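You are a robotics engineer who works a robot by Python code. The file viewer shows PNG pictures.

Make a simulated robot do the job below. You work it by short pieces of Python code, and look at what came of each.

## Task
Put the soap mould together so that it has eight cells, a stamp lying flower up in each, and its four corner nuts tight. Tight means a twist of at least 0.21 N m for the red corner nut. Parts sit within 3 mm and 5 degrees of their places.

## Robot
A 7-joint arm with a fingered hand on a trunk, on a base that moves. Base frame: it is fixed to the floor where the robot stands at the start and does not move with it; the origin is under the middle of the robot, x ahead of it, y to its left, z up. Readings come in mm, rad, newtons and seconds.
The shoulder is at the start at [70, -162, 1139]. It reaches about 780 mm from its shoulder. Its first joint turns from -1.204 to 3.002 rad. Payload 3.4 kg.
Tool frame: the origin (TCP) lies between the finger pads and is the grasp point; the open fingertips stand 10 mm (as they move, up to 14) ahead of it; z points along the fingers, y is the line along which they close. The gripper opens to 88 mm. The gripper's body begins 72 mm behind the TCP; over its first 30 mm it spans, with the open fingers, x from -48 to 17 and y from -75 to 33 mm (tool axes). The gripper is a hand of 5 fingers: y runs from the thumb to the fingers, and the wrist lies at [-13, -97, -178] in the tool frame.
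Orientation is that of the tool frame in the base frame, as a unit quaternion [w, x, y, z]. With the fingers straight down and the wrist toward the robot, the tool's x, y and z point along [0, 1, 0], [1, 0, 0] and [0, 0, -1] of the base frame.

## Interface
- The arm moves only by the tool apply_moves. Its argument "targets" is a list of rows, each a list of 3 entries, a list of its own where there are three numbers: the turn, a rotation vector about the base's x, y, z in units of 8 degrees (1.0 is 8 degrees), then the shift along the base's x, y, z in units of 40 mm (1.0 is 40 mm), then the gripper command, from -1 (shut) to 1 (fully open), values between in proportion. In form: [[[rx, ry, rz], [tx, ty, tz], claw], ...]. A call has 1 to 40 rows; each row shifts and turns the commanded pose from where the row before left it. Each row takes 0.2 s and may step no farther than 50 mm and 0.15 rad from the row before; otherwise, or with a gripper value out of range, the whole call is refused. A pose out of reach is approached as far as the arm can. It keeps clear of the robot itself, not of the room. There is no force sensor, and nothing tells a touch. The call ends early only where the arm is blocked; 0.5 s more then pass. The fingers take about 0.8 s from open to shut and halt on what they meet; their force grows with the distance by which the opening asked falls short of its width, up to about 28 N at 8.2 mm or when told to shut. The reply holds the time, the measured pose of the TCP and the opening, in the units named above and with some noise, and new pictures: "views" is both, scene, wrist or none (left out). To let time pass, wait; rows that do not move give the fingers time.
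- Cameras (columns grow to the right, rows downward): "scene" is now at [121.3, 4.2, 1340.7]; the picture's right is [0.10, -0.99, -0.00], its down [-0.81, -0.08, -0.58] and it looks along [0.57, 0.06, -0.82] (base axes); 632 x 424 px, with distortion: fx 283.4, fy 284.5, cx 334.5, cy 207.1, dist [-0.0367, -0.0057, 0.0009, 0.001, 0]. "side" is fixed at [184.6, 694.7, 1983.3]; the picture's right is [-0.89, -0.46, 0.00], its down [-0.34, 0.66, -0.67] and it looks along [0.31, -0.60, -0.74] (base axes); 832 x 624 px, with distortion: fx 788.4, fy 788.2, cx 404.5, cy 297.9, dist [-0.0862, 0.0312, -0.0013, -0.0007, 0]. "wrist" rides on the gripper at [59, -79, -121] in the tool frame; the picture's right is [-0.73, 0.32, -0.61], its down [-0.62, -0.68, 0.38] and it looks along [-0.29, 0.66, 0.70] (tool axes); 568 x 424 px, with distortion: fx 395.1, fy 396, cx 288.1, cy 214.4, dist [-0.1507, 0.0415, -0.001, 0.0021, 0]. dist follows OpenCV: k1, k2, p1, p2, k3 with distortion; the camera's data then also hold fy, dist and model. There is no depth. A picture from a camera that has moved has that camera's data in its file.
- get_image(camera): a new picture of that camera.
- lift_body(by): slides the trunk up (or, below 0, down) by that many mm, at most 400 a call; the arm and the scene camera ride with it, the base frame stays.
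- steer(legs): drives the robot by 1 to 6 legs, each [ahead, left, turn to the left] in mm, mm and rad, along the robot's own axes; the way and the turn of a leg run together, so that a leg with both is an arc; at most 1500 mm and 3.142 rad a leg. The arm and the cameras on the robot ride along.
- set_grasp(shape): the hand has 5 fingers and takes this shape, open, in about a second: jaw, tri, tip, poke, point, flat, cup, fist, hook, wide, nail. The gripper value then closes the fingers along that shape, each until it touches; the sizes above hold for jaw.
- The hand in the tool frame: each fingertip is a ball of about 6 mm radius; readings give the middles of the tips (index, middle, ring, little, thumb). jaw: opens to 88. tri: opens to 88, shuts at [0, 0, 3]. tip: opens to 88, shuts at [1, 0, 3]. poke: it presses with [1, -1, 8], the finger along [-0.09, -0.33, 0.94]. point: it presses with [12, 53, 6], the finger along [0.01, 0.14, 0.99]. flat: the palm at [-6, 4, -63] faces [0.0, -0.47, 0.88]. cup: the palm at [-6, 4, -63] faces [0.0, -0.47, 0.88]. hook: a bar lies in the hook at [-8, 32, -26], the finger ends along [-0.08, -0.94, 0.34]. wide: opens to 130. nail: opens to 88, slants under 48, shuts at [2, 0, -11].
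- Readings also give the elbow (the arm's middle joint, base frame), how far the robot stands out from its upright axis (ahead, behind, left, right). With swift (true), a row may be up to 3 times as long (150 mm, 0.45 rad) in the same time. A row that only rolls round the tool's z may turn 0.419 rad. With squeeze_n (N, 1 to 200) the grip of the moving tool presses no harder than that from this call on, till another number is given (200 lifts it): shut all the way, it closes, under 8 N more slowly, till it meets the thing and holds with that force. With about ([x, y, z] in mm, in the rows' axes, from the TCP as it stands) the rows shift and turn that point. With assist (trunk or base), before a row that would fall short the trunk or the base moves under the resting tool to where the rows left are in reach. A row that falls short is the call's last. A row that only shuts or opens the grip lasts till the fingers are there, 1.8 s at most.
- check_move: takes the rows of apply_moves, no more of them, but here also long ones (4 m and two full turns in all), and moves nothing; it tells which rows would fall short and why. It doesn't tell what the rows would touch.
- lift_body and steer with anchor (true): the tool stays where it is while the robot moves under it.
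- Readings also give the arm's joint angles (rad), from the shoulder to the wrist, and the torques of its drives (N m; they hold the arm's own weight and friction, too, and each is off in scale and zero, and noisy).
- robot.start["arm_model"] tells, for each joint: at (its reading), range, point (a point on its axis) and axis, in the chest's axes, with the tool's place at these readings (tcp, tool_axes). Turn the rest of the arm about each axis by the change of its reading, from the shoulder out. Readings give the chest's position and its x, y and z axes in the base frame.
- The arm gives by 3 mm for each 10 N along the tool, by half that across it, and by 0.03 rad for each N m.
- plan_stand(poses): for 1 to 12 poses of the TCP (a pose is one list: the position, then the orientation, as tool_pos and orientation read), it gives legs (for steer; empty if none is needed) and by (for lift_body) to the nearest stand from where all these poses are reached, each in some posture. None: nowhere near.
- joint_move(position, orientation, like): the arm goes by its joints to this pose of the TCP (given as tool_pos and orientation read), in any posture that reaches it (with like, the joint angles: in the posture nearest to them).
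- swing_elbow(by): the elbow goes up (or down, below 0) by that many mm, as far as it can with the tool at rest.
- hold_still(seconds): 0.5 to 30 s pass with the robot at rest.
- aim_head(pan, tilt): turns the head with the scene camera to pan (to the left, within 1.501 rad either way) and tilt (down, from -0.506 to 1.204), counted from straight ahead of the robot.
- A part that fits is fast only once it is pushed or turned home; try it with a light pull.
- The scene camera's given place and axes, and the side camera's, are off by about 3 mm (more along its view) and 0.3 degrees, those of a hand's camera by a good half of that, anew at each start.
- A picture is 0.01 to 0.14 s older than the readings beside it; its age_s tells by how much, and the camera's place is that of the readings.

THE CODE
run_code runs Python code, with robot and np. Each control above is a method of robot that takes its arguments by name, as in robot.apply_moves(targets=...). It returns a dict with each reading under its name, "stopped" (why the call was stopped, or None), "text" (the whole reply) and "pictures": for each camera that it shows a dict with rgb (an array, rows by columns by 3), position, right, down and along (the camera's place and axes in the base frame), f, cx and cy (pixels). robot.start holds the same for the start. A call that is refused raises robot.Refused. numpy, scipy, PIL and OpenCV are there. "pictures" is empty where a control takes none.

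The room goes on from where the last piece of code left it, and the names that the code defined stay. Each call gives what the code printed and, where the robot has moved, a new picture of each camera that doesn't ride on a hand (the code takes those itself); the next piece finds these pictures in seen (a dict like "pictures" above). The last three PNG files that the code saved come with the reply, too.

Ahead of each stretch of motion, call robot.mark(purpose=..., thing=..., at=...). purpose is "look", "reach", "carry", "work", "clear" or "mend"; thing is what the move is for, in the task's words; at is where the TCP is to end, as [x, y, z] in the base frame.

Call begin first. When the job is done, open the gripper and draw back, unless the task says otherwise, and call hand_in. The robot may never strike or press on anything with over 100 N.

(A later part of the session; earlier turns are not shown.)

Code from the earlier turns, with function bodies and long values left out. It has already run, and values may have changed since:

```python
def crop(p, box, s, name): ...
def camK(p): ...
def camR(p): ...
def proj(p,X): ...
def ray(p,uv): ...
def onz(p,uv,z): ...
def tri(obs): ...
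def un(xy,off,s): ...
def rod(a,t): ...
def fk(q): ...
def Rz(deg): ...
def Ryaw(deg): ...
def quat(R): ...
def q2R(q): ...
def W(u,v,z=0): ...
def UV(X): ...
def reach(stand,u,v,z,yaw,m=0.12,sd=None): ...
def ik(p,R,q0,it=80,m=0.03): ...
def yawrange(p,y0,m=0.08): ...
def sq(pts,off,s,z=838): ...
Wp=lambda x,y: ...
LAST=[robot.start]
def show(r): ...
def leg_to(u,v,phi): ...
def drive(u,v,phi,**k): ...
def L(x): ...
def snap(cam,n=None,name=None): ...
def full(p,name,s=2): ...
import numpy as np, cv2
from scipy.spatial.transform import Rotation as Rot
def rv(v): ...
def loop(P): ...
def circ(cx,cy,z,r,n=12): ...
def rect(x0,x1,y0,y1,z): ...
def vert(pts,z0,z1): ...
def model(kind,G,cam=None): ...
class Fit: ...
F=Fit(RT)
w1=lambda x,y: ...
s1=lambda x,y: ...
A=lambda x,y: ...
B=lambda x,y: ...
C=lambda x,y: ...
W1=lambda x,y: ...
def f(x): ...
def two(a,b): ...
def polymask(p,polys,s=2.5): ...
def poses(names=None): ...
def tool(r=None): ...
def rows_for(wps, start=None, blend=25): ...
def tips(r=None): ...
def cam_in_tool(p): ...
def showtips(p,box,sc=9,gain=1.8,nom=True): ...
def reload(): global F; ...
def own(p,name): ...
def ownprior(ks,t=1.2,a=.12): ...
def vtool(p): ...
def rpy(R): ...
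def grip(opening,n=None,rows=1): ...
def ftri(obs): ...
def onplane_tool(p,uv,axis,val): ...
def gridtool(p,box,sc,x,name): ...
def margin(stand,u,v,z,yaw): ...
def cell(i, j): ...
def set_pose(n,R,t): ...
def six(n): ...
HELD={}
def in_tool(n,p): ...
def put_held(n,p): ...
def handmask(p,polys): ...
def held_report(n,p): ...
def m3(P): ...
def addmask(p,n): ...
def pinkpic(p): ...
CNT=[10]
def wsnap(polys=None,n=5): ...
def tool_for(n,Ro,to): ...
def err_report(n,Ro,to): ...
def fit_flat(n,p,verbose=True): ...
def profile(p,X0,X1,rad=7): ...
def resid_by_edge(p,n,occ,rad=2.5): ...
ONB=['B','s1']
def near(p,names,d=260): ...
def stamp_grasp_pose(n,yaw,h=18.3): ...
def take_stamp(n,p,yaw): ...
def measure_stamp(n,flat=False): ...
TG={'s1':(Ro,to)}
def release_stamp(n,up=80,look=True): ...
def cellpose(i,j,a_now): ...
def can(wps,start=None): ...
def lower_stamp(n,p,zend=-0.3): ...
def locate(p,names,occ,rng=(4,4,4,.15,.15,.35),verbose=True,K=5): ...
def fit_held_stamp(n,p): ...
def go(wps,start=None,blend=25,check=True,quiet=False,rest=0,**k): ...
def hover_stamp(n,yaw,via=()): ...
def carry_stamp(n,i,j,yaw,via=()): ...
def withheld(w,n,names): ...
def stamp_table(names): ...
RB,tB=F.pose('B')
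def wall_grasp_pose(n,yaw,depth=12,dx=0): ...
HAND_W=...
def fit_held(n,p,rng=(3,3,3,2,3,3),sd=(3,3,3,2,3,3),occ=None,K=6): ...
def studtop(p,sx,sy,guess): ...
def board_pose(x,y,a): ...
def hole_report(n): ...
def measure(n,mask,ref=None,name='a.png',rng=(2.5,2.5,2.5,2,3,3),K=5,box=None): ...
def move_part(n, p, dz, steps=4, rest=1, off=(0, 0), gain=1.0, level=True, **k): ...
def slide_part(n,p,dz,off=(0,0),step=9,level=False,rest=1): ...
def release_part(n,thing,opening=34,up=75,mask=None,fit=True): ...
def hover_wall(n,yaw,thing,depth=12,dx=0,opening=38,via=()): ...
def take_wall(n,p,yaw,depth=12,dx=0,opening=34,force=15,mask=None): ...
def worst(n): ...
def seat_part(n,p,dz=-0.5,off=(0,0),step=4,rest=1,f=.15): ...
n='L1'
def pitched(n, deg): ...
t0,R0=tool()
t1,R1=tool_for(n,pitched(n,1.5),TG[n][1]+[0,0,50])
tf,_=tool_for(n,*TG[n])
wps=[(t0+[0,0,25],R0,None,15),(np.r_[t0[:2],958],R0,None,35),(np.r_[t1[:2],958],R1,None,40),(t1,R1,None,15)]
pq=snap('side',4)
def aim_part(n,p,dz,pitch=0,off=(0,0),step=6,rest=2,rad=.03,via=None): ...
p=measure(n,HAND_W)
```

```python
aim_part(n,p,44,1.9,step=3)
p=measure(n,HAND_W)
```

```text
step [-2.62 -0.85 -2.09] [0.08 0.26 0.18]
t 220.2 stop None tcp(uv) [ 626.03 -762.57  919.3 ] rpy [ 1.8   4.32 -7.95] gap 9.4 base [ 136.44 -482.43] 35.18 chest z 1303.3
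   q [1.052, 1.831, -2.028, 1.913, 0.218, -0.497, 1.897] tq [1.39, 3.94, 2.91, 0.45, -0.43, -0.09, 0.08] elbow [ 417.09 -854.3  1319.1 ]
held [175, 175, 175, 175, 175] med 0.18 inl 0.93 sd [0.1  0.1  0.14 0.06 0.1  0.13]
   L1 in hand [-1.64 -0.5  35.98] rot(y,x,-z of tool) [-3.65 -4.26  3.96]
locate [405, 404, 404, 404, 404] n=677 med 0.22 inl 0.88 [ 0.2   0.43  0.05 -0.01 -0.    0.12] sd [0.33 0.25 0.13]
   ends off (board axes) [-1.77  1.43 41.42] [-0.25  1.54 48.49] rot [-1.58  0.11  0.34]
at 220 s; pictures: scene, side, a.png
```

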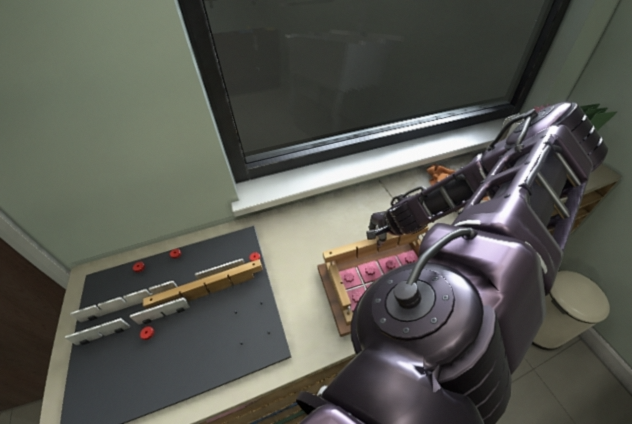

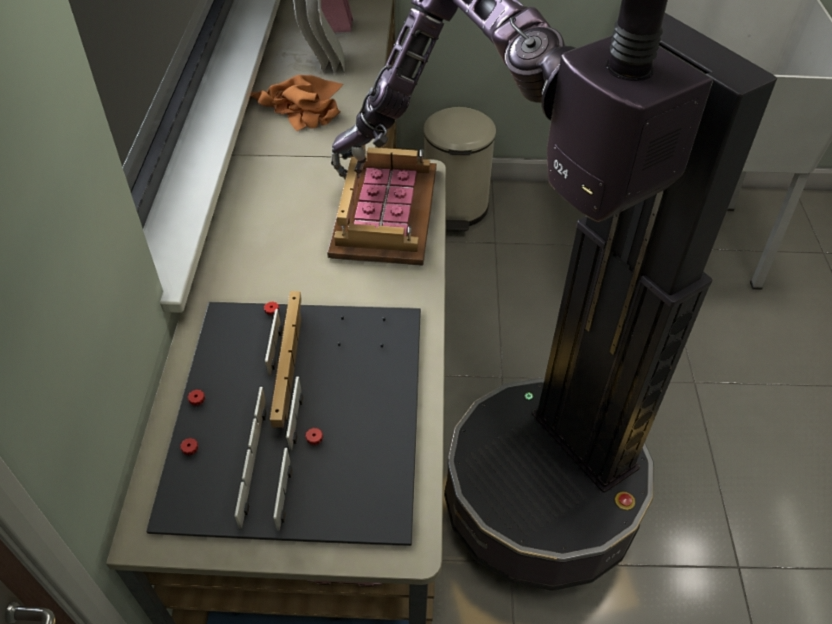

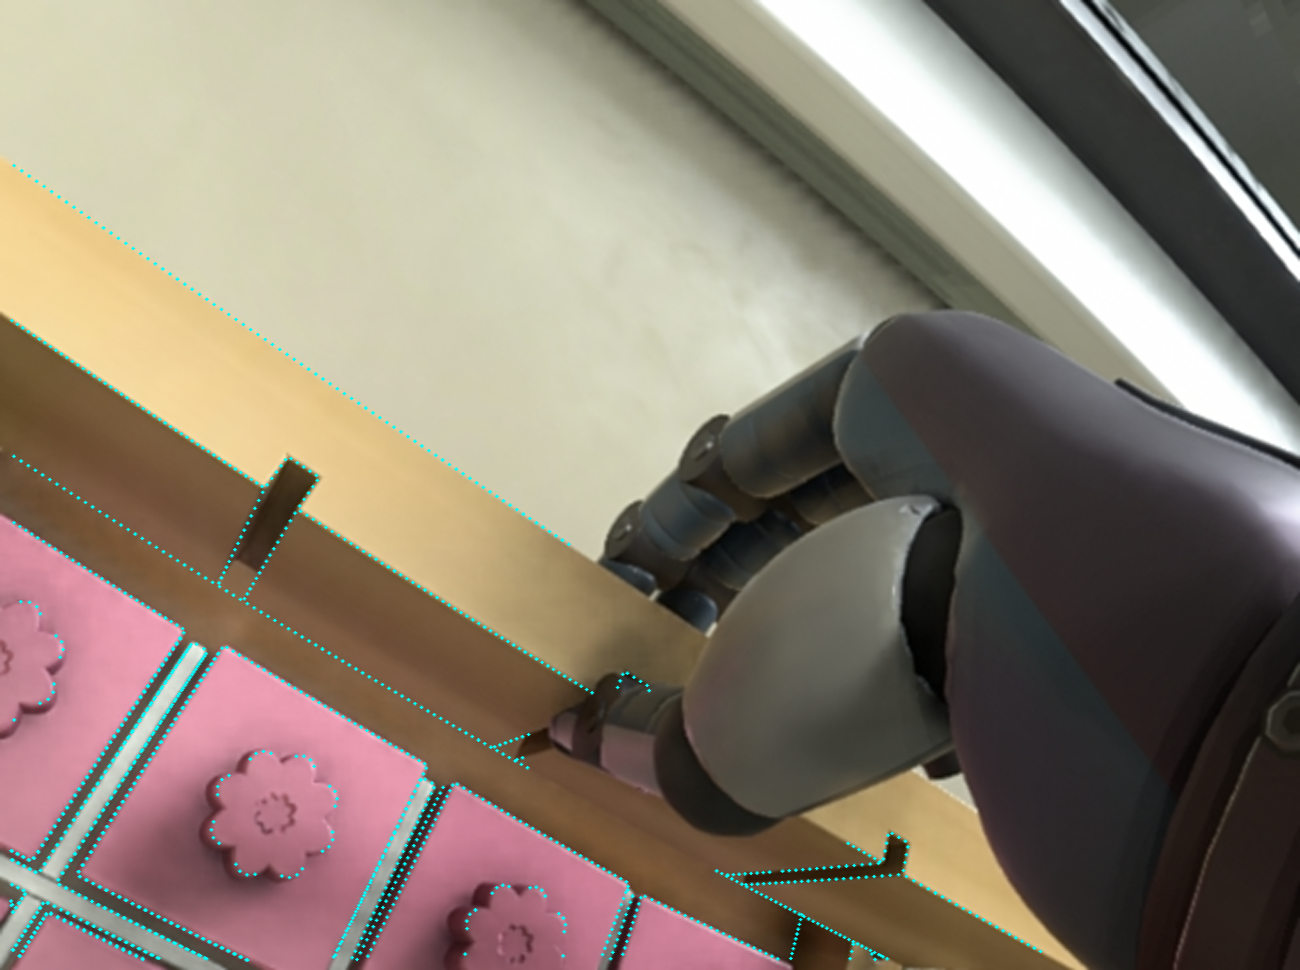

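```python
def fsnap(cam,n=8):
    CNT[0]+=1; nm='f%d'%CNT[0]; q=snap(cam,n,nm); q['ks']=own(q,nm); return q
def joint(n,p,cams=('side',),draw=True,box=(310,110,460,280)):
    occ=ONB+[n]; qs=[fsnap(c) for c in cams]; pr=ownprior(p['ks'],2,.1); free=six(n)+p['ks']
    for q in qs:
        pq=ownprior(q['ks'],1.5,.02); F.solve([(q,ONB,occ)],q['ks'],rads=(2,1.3),prior=pq,verbose=False,step=2); pr.update(pq); free=free+q['ks']
    F.solve([(x,occ,occ) for x in [p]+qs],free,rads=(1.5,1.2),prior=pr,verbose=False,step=2)
    for x in [p]+qs:
        r=np.concatenate([s[2] for s in F.st if s[0] is x and s[1]==n]); print('  ',x['cam'],len(r),'med %.2f'%np.median(np.abs(r)),np.array([F.G[k] for k in x['ks']]))
    HELD[n]=in_tool(n,p); hole_report(n)
    if draw: F.draw(qs[0],occ,'b.png',occ=occ,gain=1.15,box=box)
    return qs
qs=joint(n,p)
```

```text
wrist 535 med 0.14 [ 0.14  0.44  0.02 -0.01 -0.02  0.13]
   side 131 med 0.25 [-0.76 -0.05 -0.76  0.01  0.   -0.  ]
   ends off (board axes) [-2.15  1.53 42.25] [-0.15  1.61 48.24] rot [-1.34  0.1   0.45]
at 220 s; pictures: b.png
```

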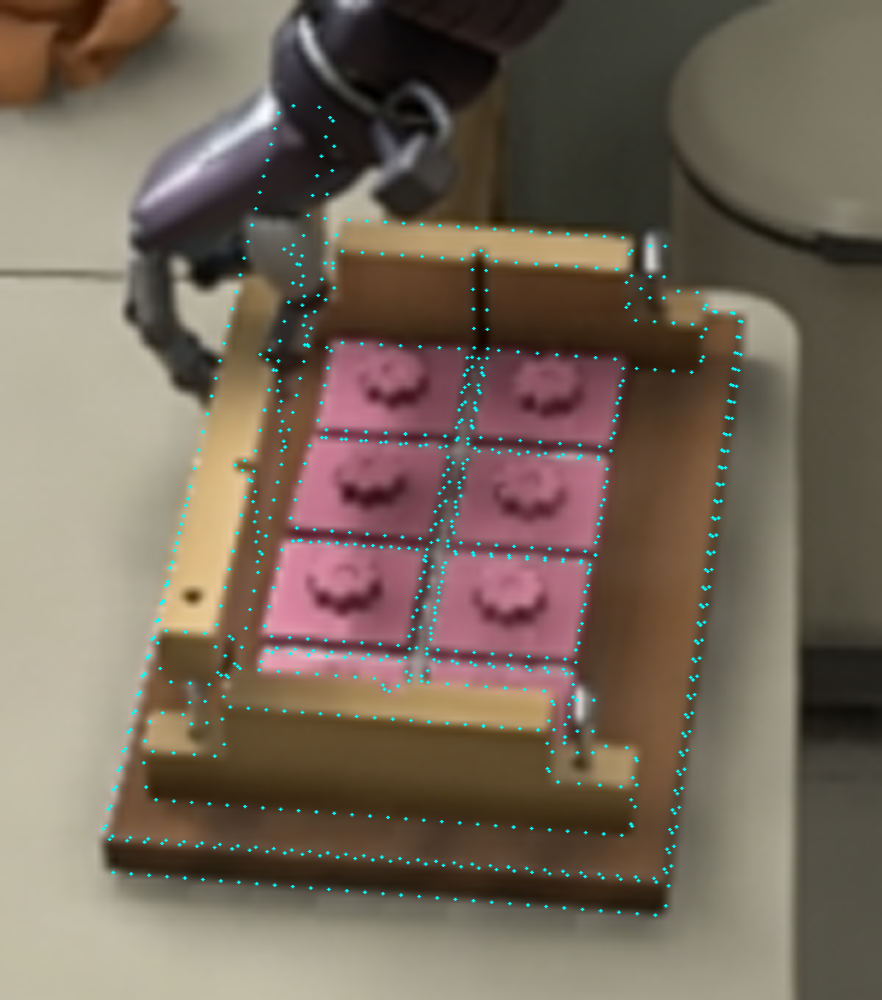

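```python
def aim_part(n,p,dz,pitch=0,off=(0,0),step=6,rest=2,rad=.03,via=None,gain=1):
    t0,R0=vtool(p); Ro=pitched(n,pitch); h=np.array([0,0,23.5 if F.kind[n]=='L' else 0])
    t1,R1=tool_for(n,Ro,TG[n][1]+h-Ro@h+RB@[off[0],off[1],dz]); d=t1-t0; d[:2]*=gain; t1=t0+d; print('   step',d@RB,np.degrees(Rot.from_matrix(R1@R0.T).as_rotvec())@RB)
    wps=[(t1,R1,None,step,rad)] if via is None else [(t0+d*[1,1,0]+[0,0,via],R1,None,step,rad),(t1,R1,None,step,rad)]
    return go(wps,start=(t0,R0),blend=1,rest=rest)
aim_part(n,p,37.5,1.6,step=2.5,via=-2)
p=measure(n,HAND_W); qs=joint(n,p)
```

```text
step [ 1.12 -1.54 -7.74] [-0.26 -0.11 -0.45]
t 221.6 stop None tcp(uv) [ 627.48 -764.91  911.8 ] rpy [ 2.03  4.37 -8.51] gap 9.4 base [ 136.44 -482.43] 35.18 chest z 1303.3
   q [1.07, 1.806, -2.065, 1.881, 0.187, -0.485, 1.943] tq [0.88, 4.37, 2.97, 0.03, -0.32, -0.06, 0.02] elbow [ 420.23 -851.14 1314.7 ]
held [173, 173, 173, 173, 173] med 0.13 inl 0.93 sd [0.11 0.11 0.13 0.06 0.11 0.13]
   L1 in hand [-1.48 -0.19 36.33] rot(y,x,-z of tool) [-3.2  -4.38  3.94]
locate [353, 353, 353, 352, 352] n=614 med 0.23 inl 0.90 [-0.08  0.33  0.9  -0.   -0.    0.1 ] sd [0.33 0.24 0.13]
   ends off (board axes) [ 1.78 -1.17 33.59] [ 0.59 -1.12 38.29] rot [-1.05 -0.09 -0.27]
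   wrist 508 med 0.12 [-0.21  0.28  0.88  0.01 -0.04  0.11]
   side 126 med 0.35 [-0.67  0.16 -0.58  0.01  0.   -0.  ]
   ends off (board axes) [ 1.56 -1.14 33.93] [ 0.63 -1.11 38.12] rot [-0.94 -0.06 -0.21]
at 222 s; pictures: scene, side, a.png, b.png
```

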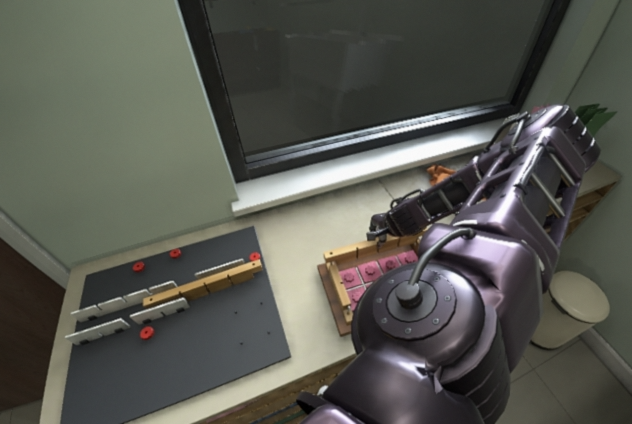

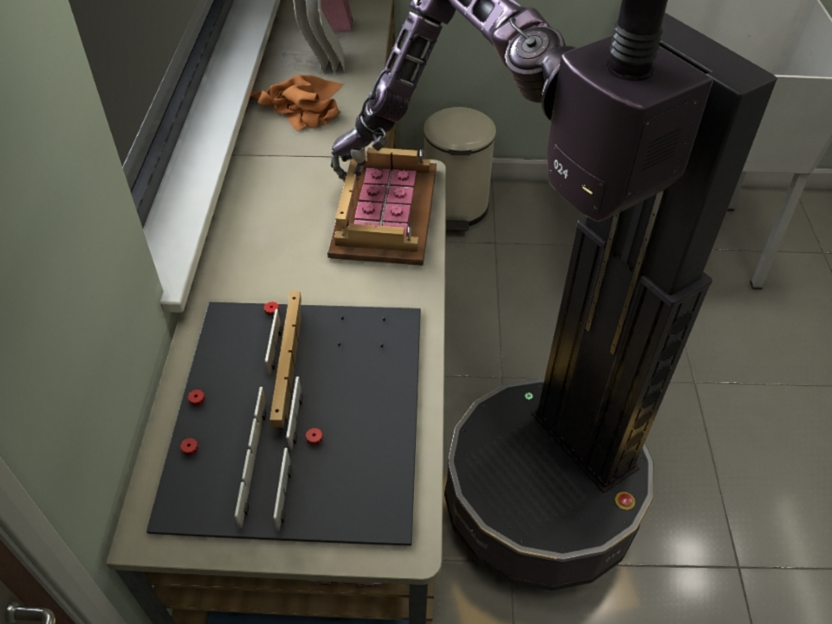

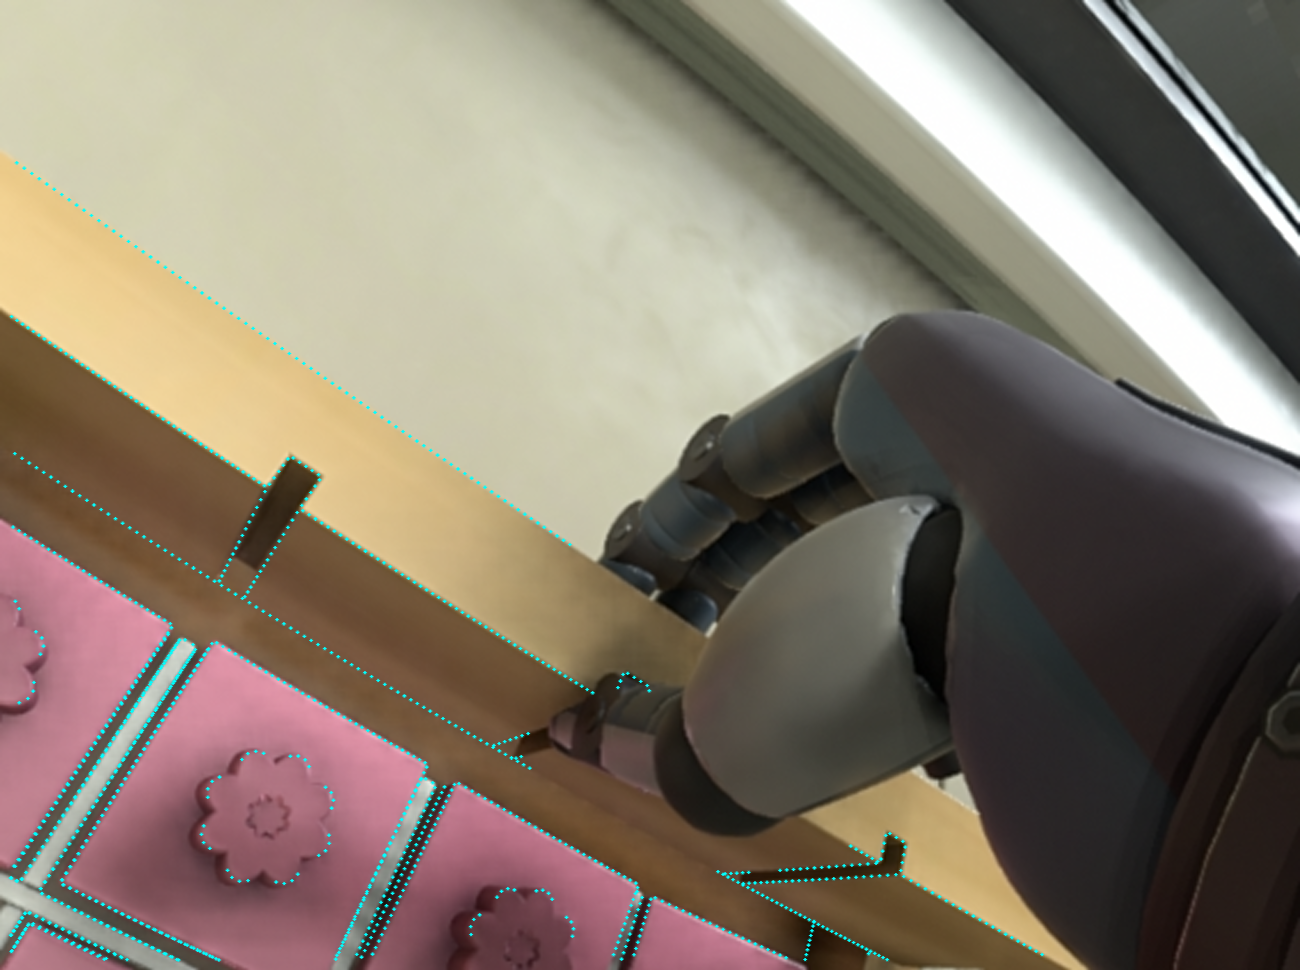

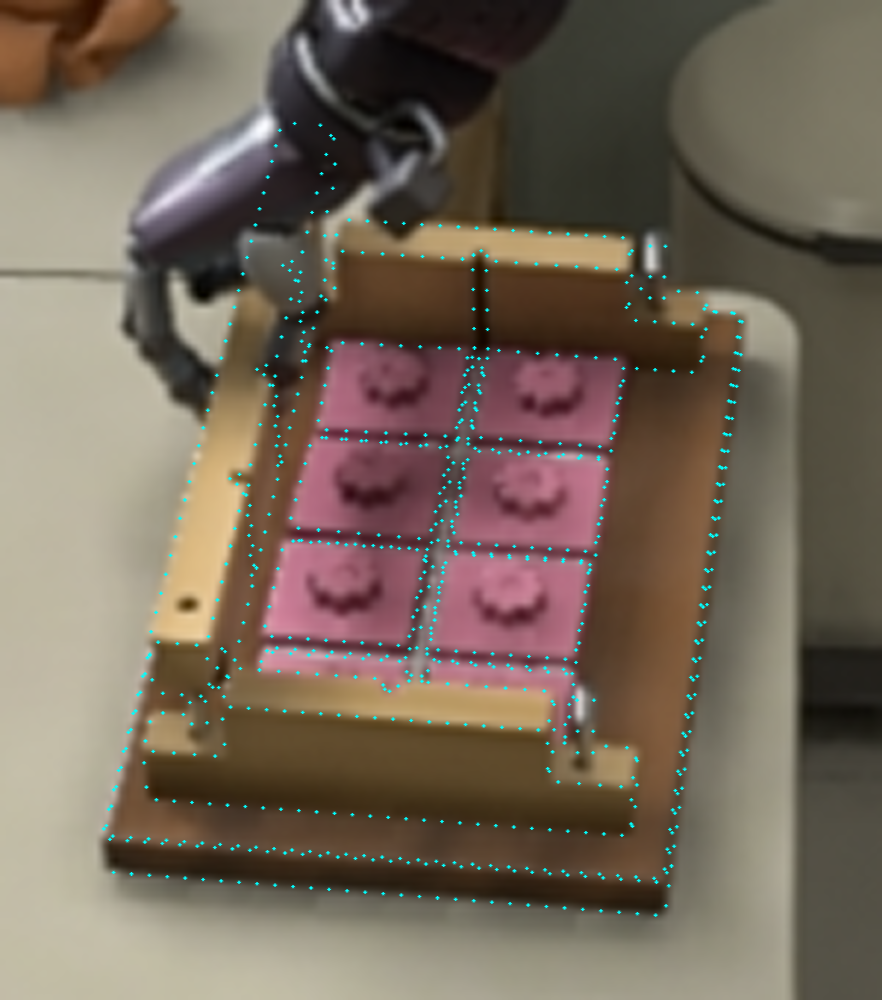

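```python
t0,R0=vtool(p); d=RB@np.array([-0.6,0.6,0]); 
go([(t0+d+[0,0,-0.5],R0,None,1),(t0+d+[0,0,-7],R0,None,2.5)],start=(t0,R0),blend=.5,rest=2)
p=measure(n,HAND_W); qs=joint(n,p)
```

```text
t 223.3 stop None tcp(uv) [ 626.95 -763.45  904.6 ] rpy [ 1.87  4.4  -8.42] gap 9.2 base [ 136.44 -482.43] 35.18 chest z 1303.3
   q [1.084, 1.789, -2.096, 1.871, 0.152, -0.492, 1.983] tq [1.66, 4.01, 2.89, -0.24, -0.41, -0.03, 0.08] elbow [ 424.56 -847.31 1309.5 ]
held [181, 181, 181, 181, 181] med 0.16 inl 0.95 sd [0.08 0.09 0.13 0.05 0.08 0.11]
   L1 in hand [-1.44 -0.62 36.38] rot(y,x,-z of tool) [-3.43 -3.63  3.75]
locate [354, 354, 354, 354, 247] n=637 med 0.25 inl 0.88 [-1.57  0.49  0.39  0.04  0.03  0.03] sd [0.31 0.23 0.12]
   ends off (board axes) [ 1.04  0.23 26.72] [-0.76  0.3  32.54] rot [-1.3   0.78 -0.41]
   wrist 562 med 0.15 [-1.64  0.5   0.34  0.03  0.    0.03]
   side 100 med 0.19 [-0.65  0.35 -0.43  0.01  0.   -0.  ]
   ends off (board axes) [ 0.97  0.24 26.83] [-0.74  0.31 32.48] rot [-1.26  0.76 -0.39]
at 223 s; pictures: scene, side, a.png, b.png
```

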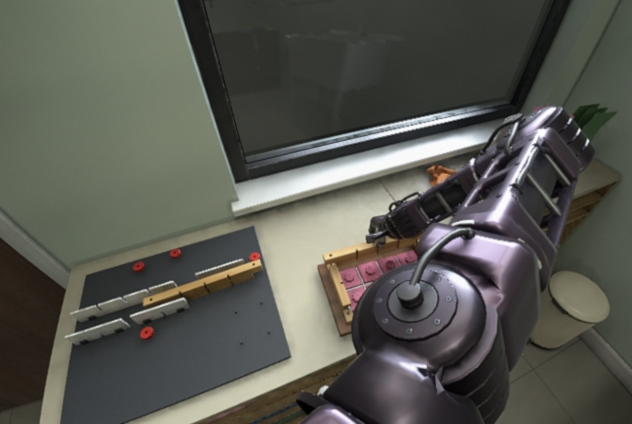

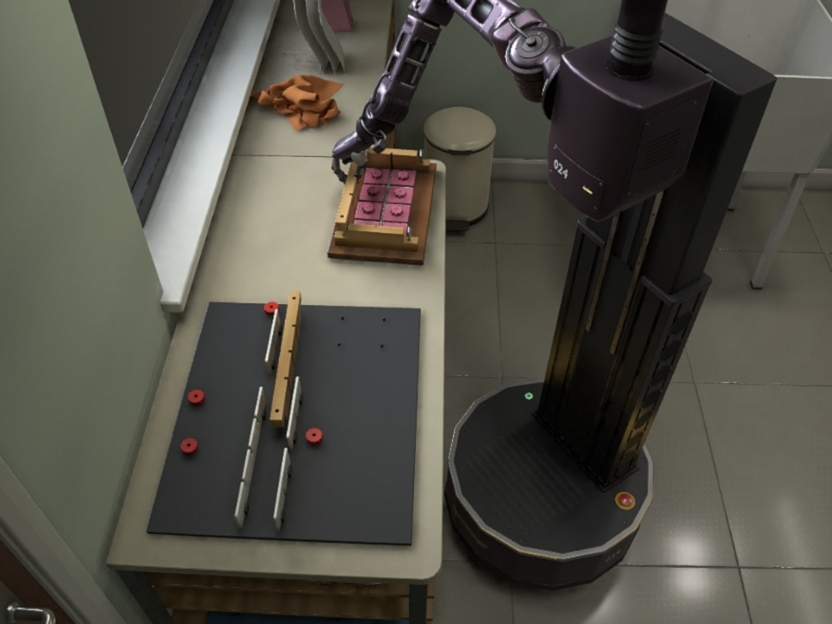

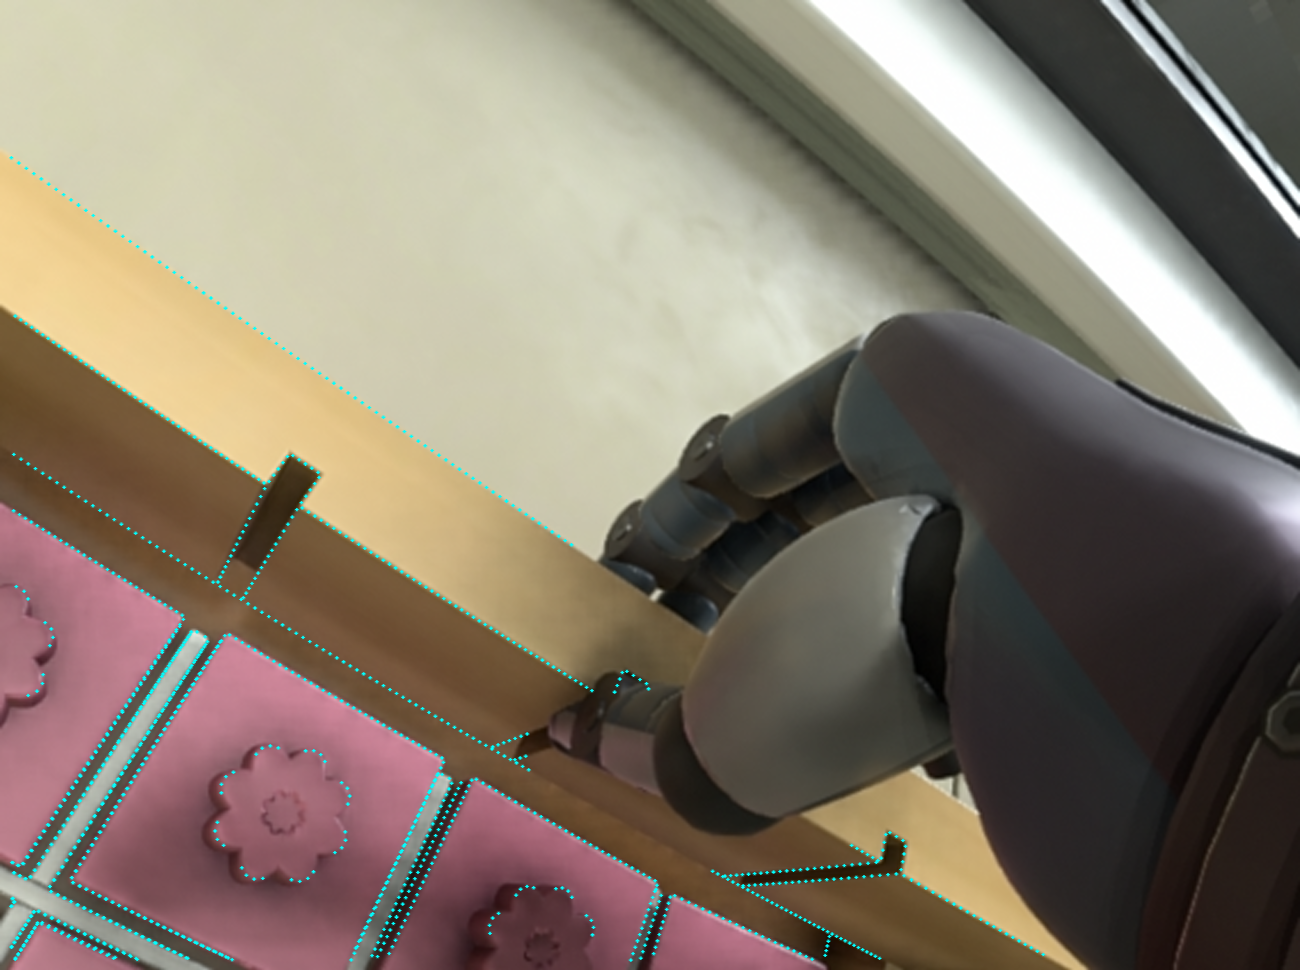

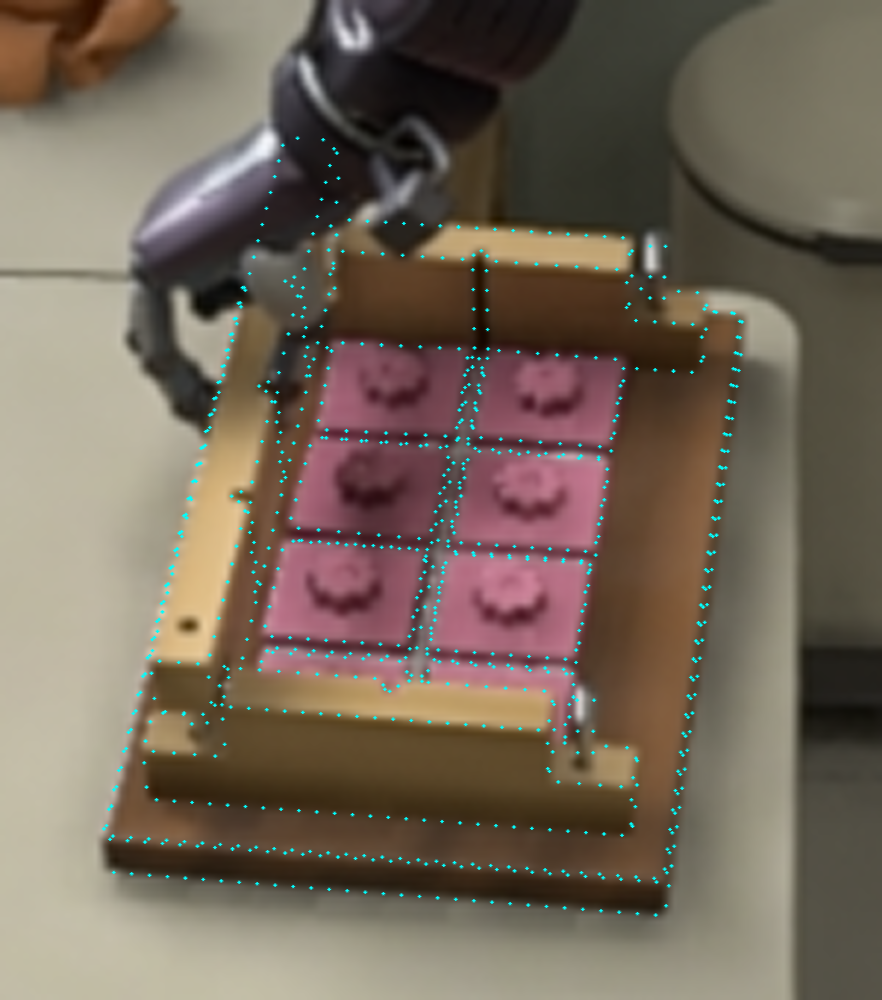

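```python
aim_part(n,p,11,0,off=(0.5,0),step=5,via=-4)
p=measure(n,HAND_W); qs=joint(n,p)
```

```text
step [  0.22  -0.53 -18.63] [ 1.26 -0.76  0.39]
t 225.1 stop None tcp(uv) [ 627.8  -765.17  886.4 ] rpy [ 2.79  3.76 -7.83] gap 9.2 base [ 136.44 -482.43] 35.18 chest z 1306.3
   q [1.133, 1.731, -2.217, 1.806, -0.038, -0.464, 2.19] tq [0.93, 3.58, 2.74, -0.37, -0.18, -0.11, 0.02] elbow [ 434.37 -844.29 1300.9 ]
held [195, 195, 195, 195, 194] med 0.15 inl 0.95 sd [0.06 0.07 0.13 0.05 0.06 0.1 ]
   L1 in hand [-1.04 -0.52 36.24] rot(y,x,-z of tool) [-3.23 -4.01  3.29]
locate [315, 315, 314, 313, 193] n=624 med 0.29 inl 0.84 [-1.03  0.6   0.26  0.02  0.05  0.06] sd [0.28 0.2  0.11]
   ends off (board axes) [ 1.02 -0.72 11.86] [-0.6  -0.72 12.87] rot [-0.23 -0.33 -0.36]
   wrist 648 med 0.14 [-0.87  0.56  0.31  0.03  0.1   0.07]
   side 111 med 0.19 [-0.44  0.77 -0.03  0.01 -0.   -0.01]
   ends off (board axes) [ 0.99 -0.73 12.01] [-0.52 -0.72 12.8 ] rot [-0.18 -0.3  -0.34]
at 225 s; pictures: scene, side, a.png, b.png
```

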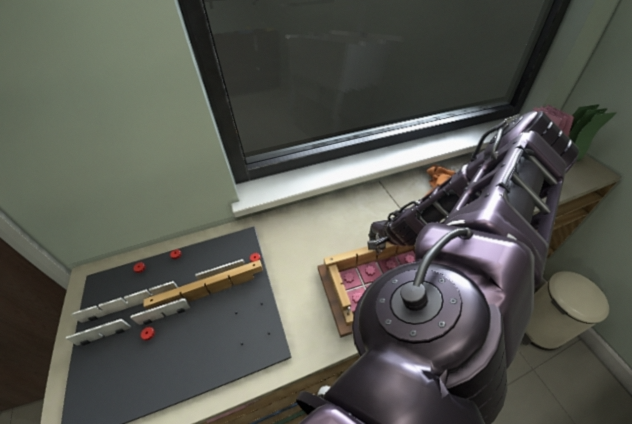

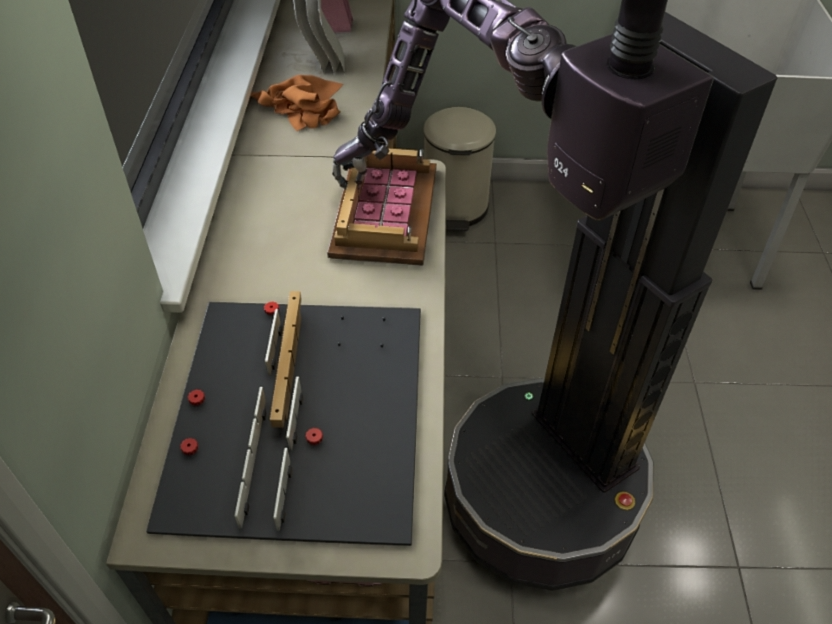

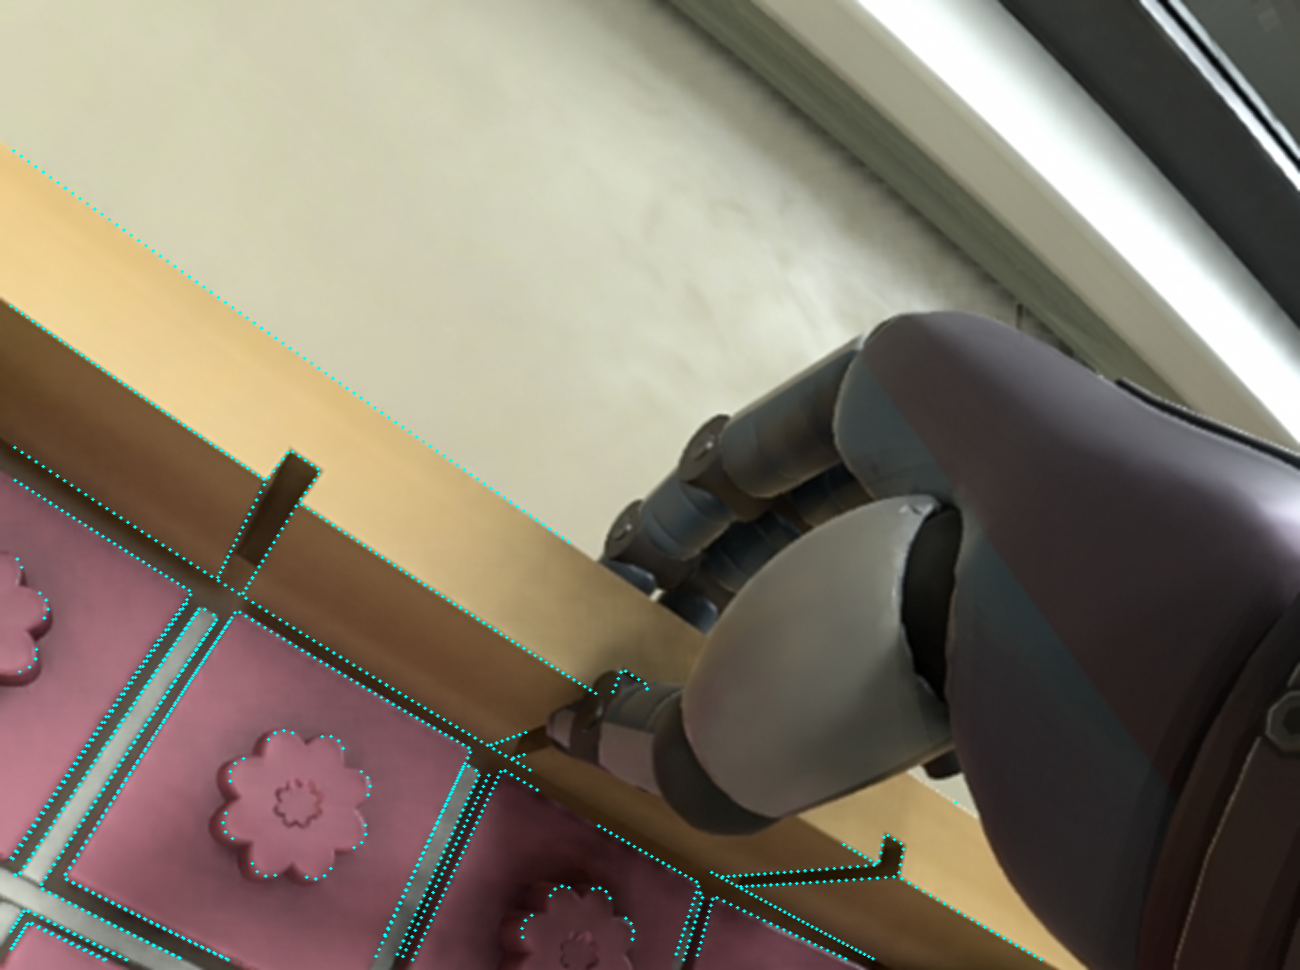

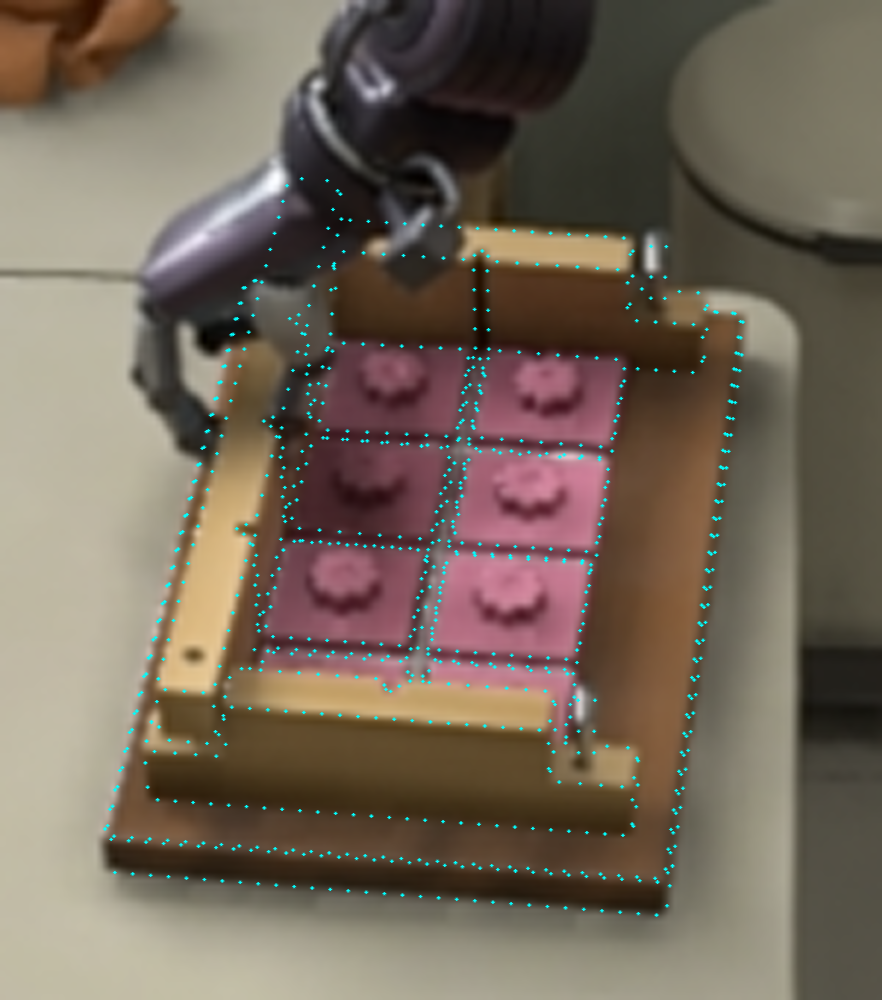

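```python
seat_part(n,p,dz=-0.6,off=(0.9,-0.3),rest=2)
p=measure(n,HAND_W); qs=joint(n,p)
```

```text
seat step [  0.72   0.41 -13.02]
t 226.8 stop None tcp(uv) [ 626.52 -764.13  874.9 ] rpy [ 2.86  3.66 -7.58] gap 9.4 base [ 136.44 -482.43] 35.18 chest z 1308.5
   q [1.108, 1.674, -2.251, 1.761, -0.147, -0.464, 2.334] tq [0.22, 3.3, 1.35, 0.23, 0.03, 0.05, -0.07] elbow [ 449.8  -835.17 1295.  ]
held [176, 176, 175, 175, 175] med 0.18 inl 0.85 sd [0.07 0.07 0.15 0.05 0.09 0.1 ]
   L1 in hand [-0.85 -0.73 36.36] rot(y,x,-z of tool) [-2.99 -3.83  3.43]
locate [296, 296, 296, 296, 295] n=614 med 0.23 inl 0.88 [-0.8   0.98  0.33 -0.    0.03  0.05] sd [0.25 0.17 0.1 ]
   ends off (board axes) [-0.2   0.79  0.47] [ 0.55  0.79 -0.28] rot [ 0.17 -0.25  0.17]
   wrist 515 med 0.10 [-0.69  0.94  0.36  0.01  0.07  0.05]
   side 106 med 0.24 [-0.47  0.64 -0.16  0.01 -0.   -0.  ]
   ends off (board axes) [-0.13  0.8   0.31] [ 0.66  0.8  -0.6 ] rot [ 0.2  -0.14  0.18]
at 227 s; pictures: scene, side, a.png, b.png
```

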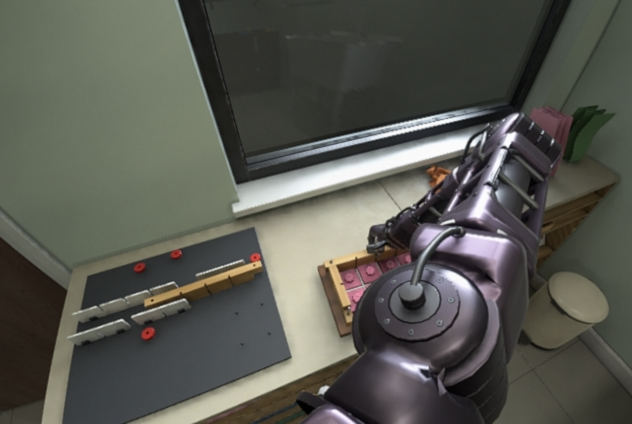

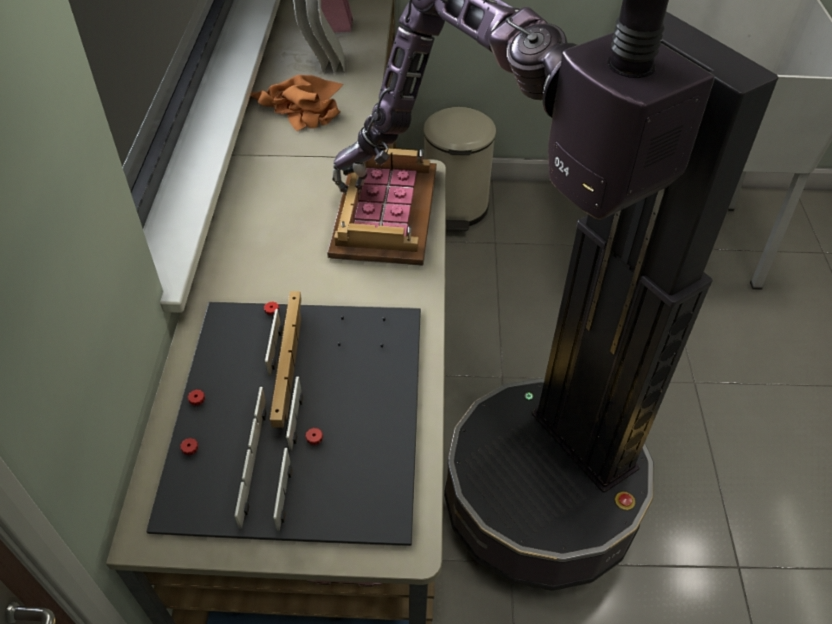

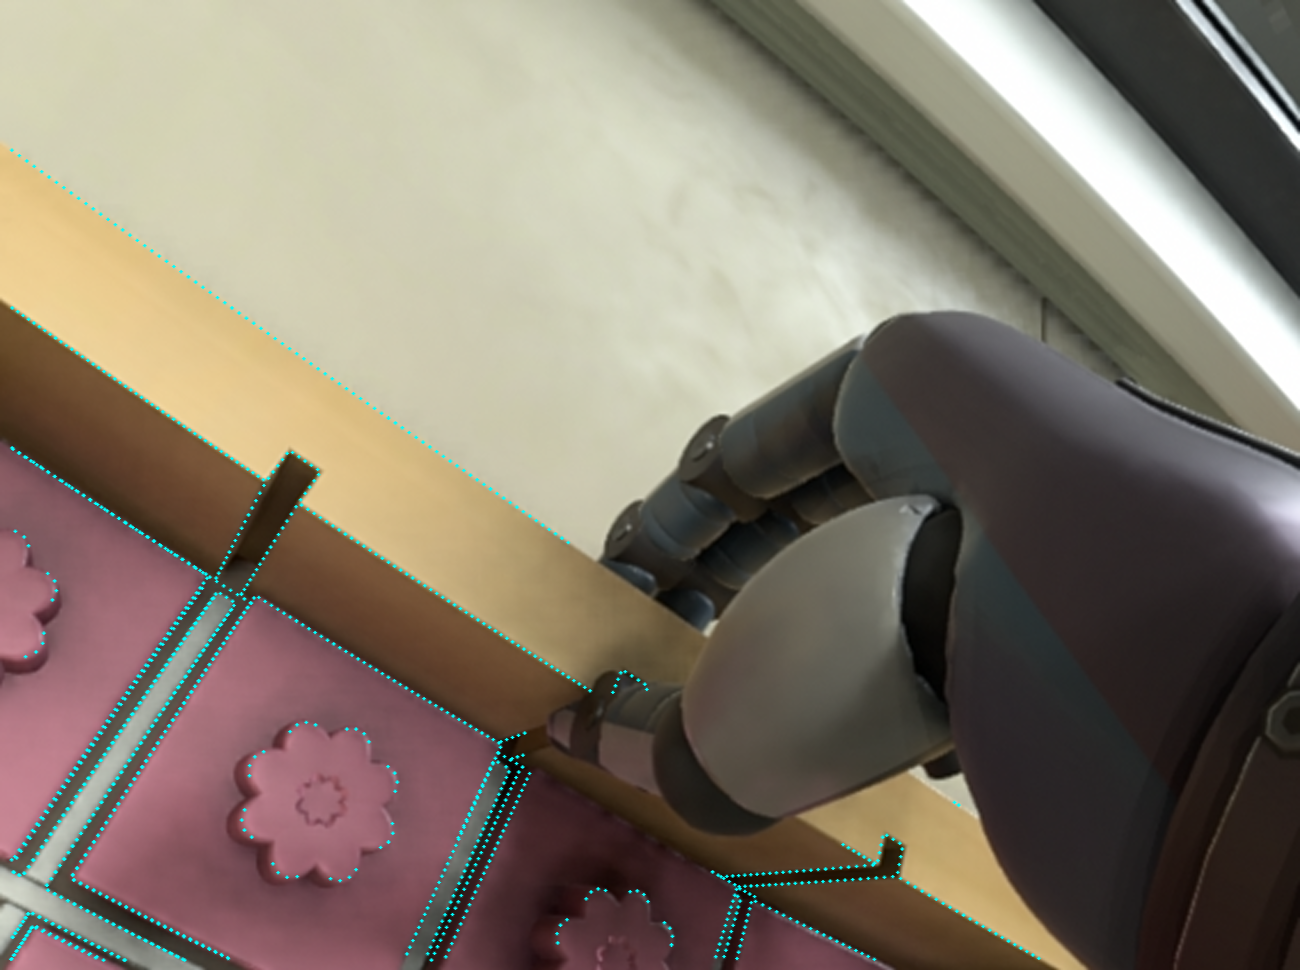

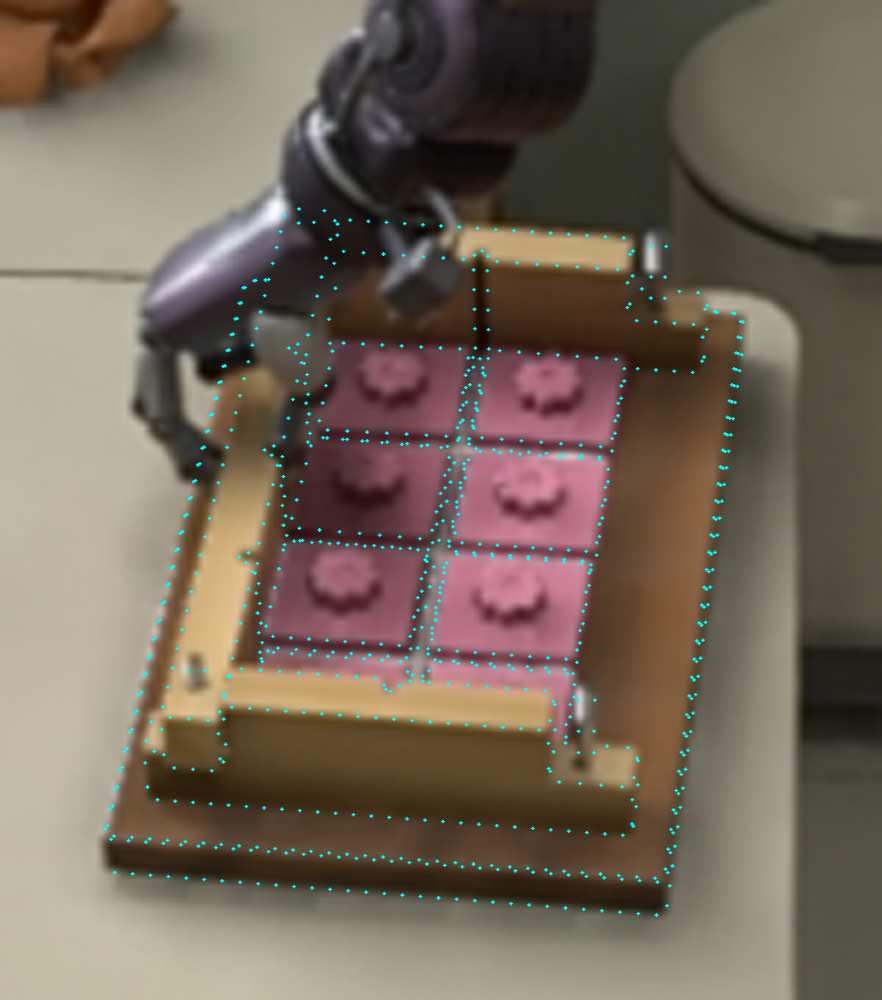

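```python
p=release_part('L1','long wall')
show(LAST[0]); print(LAST[0]['fingertips'])
full(p,'a.png',2.29)
```

```text
locate [305, 305, 305, 302, 120] n=655 med 0.33 inl 0.81 [-1.02  1.56  0.01  0.02  0.02 -0.02] sd [0.38 0.3  0.17]
   ends off (board axes) [-0.77  0.87  0.71] [-0.65  0.87  0.56] rot [0.03 0.04 0.03]
t 229.9 stop None tcp(uv) [ 626.44 -760.77  946.3 ] rpy [ 2.87  3.66 -7.42] gap 38.0 base [ 136.44 -482.43] 35.18 chest z 1306.6
   q [0.867, 1.885, -1.834, 1.967, 0.229, -0.468, 1.916] tq [1.04, 5.24, 2.59, -0.15, -0.37, 0.01, 0.09] elbow [ 409.56 -851.77 1345.7 ]
[[6.6, 25.3, 3.2], [-7.6, 25.3, 3.1], [-21.7, -6.3, -45.9], [-29.9, -6.4, -52.1], [-0.6, -24.8, 2.5]]
at 230 s; pictures: scene, side, b.png, a.png
```

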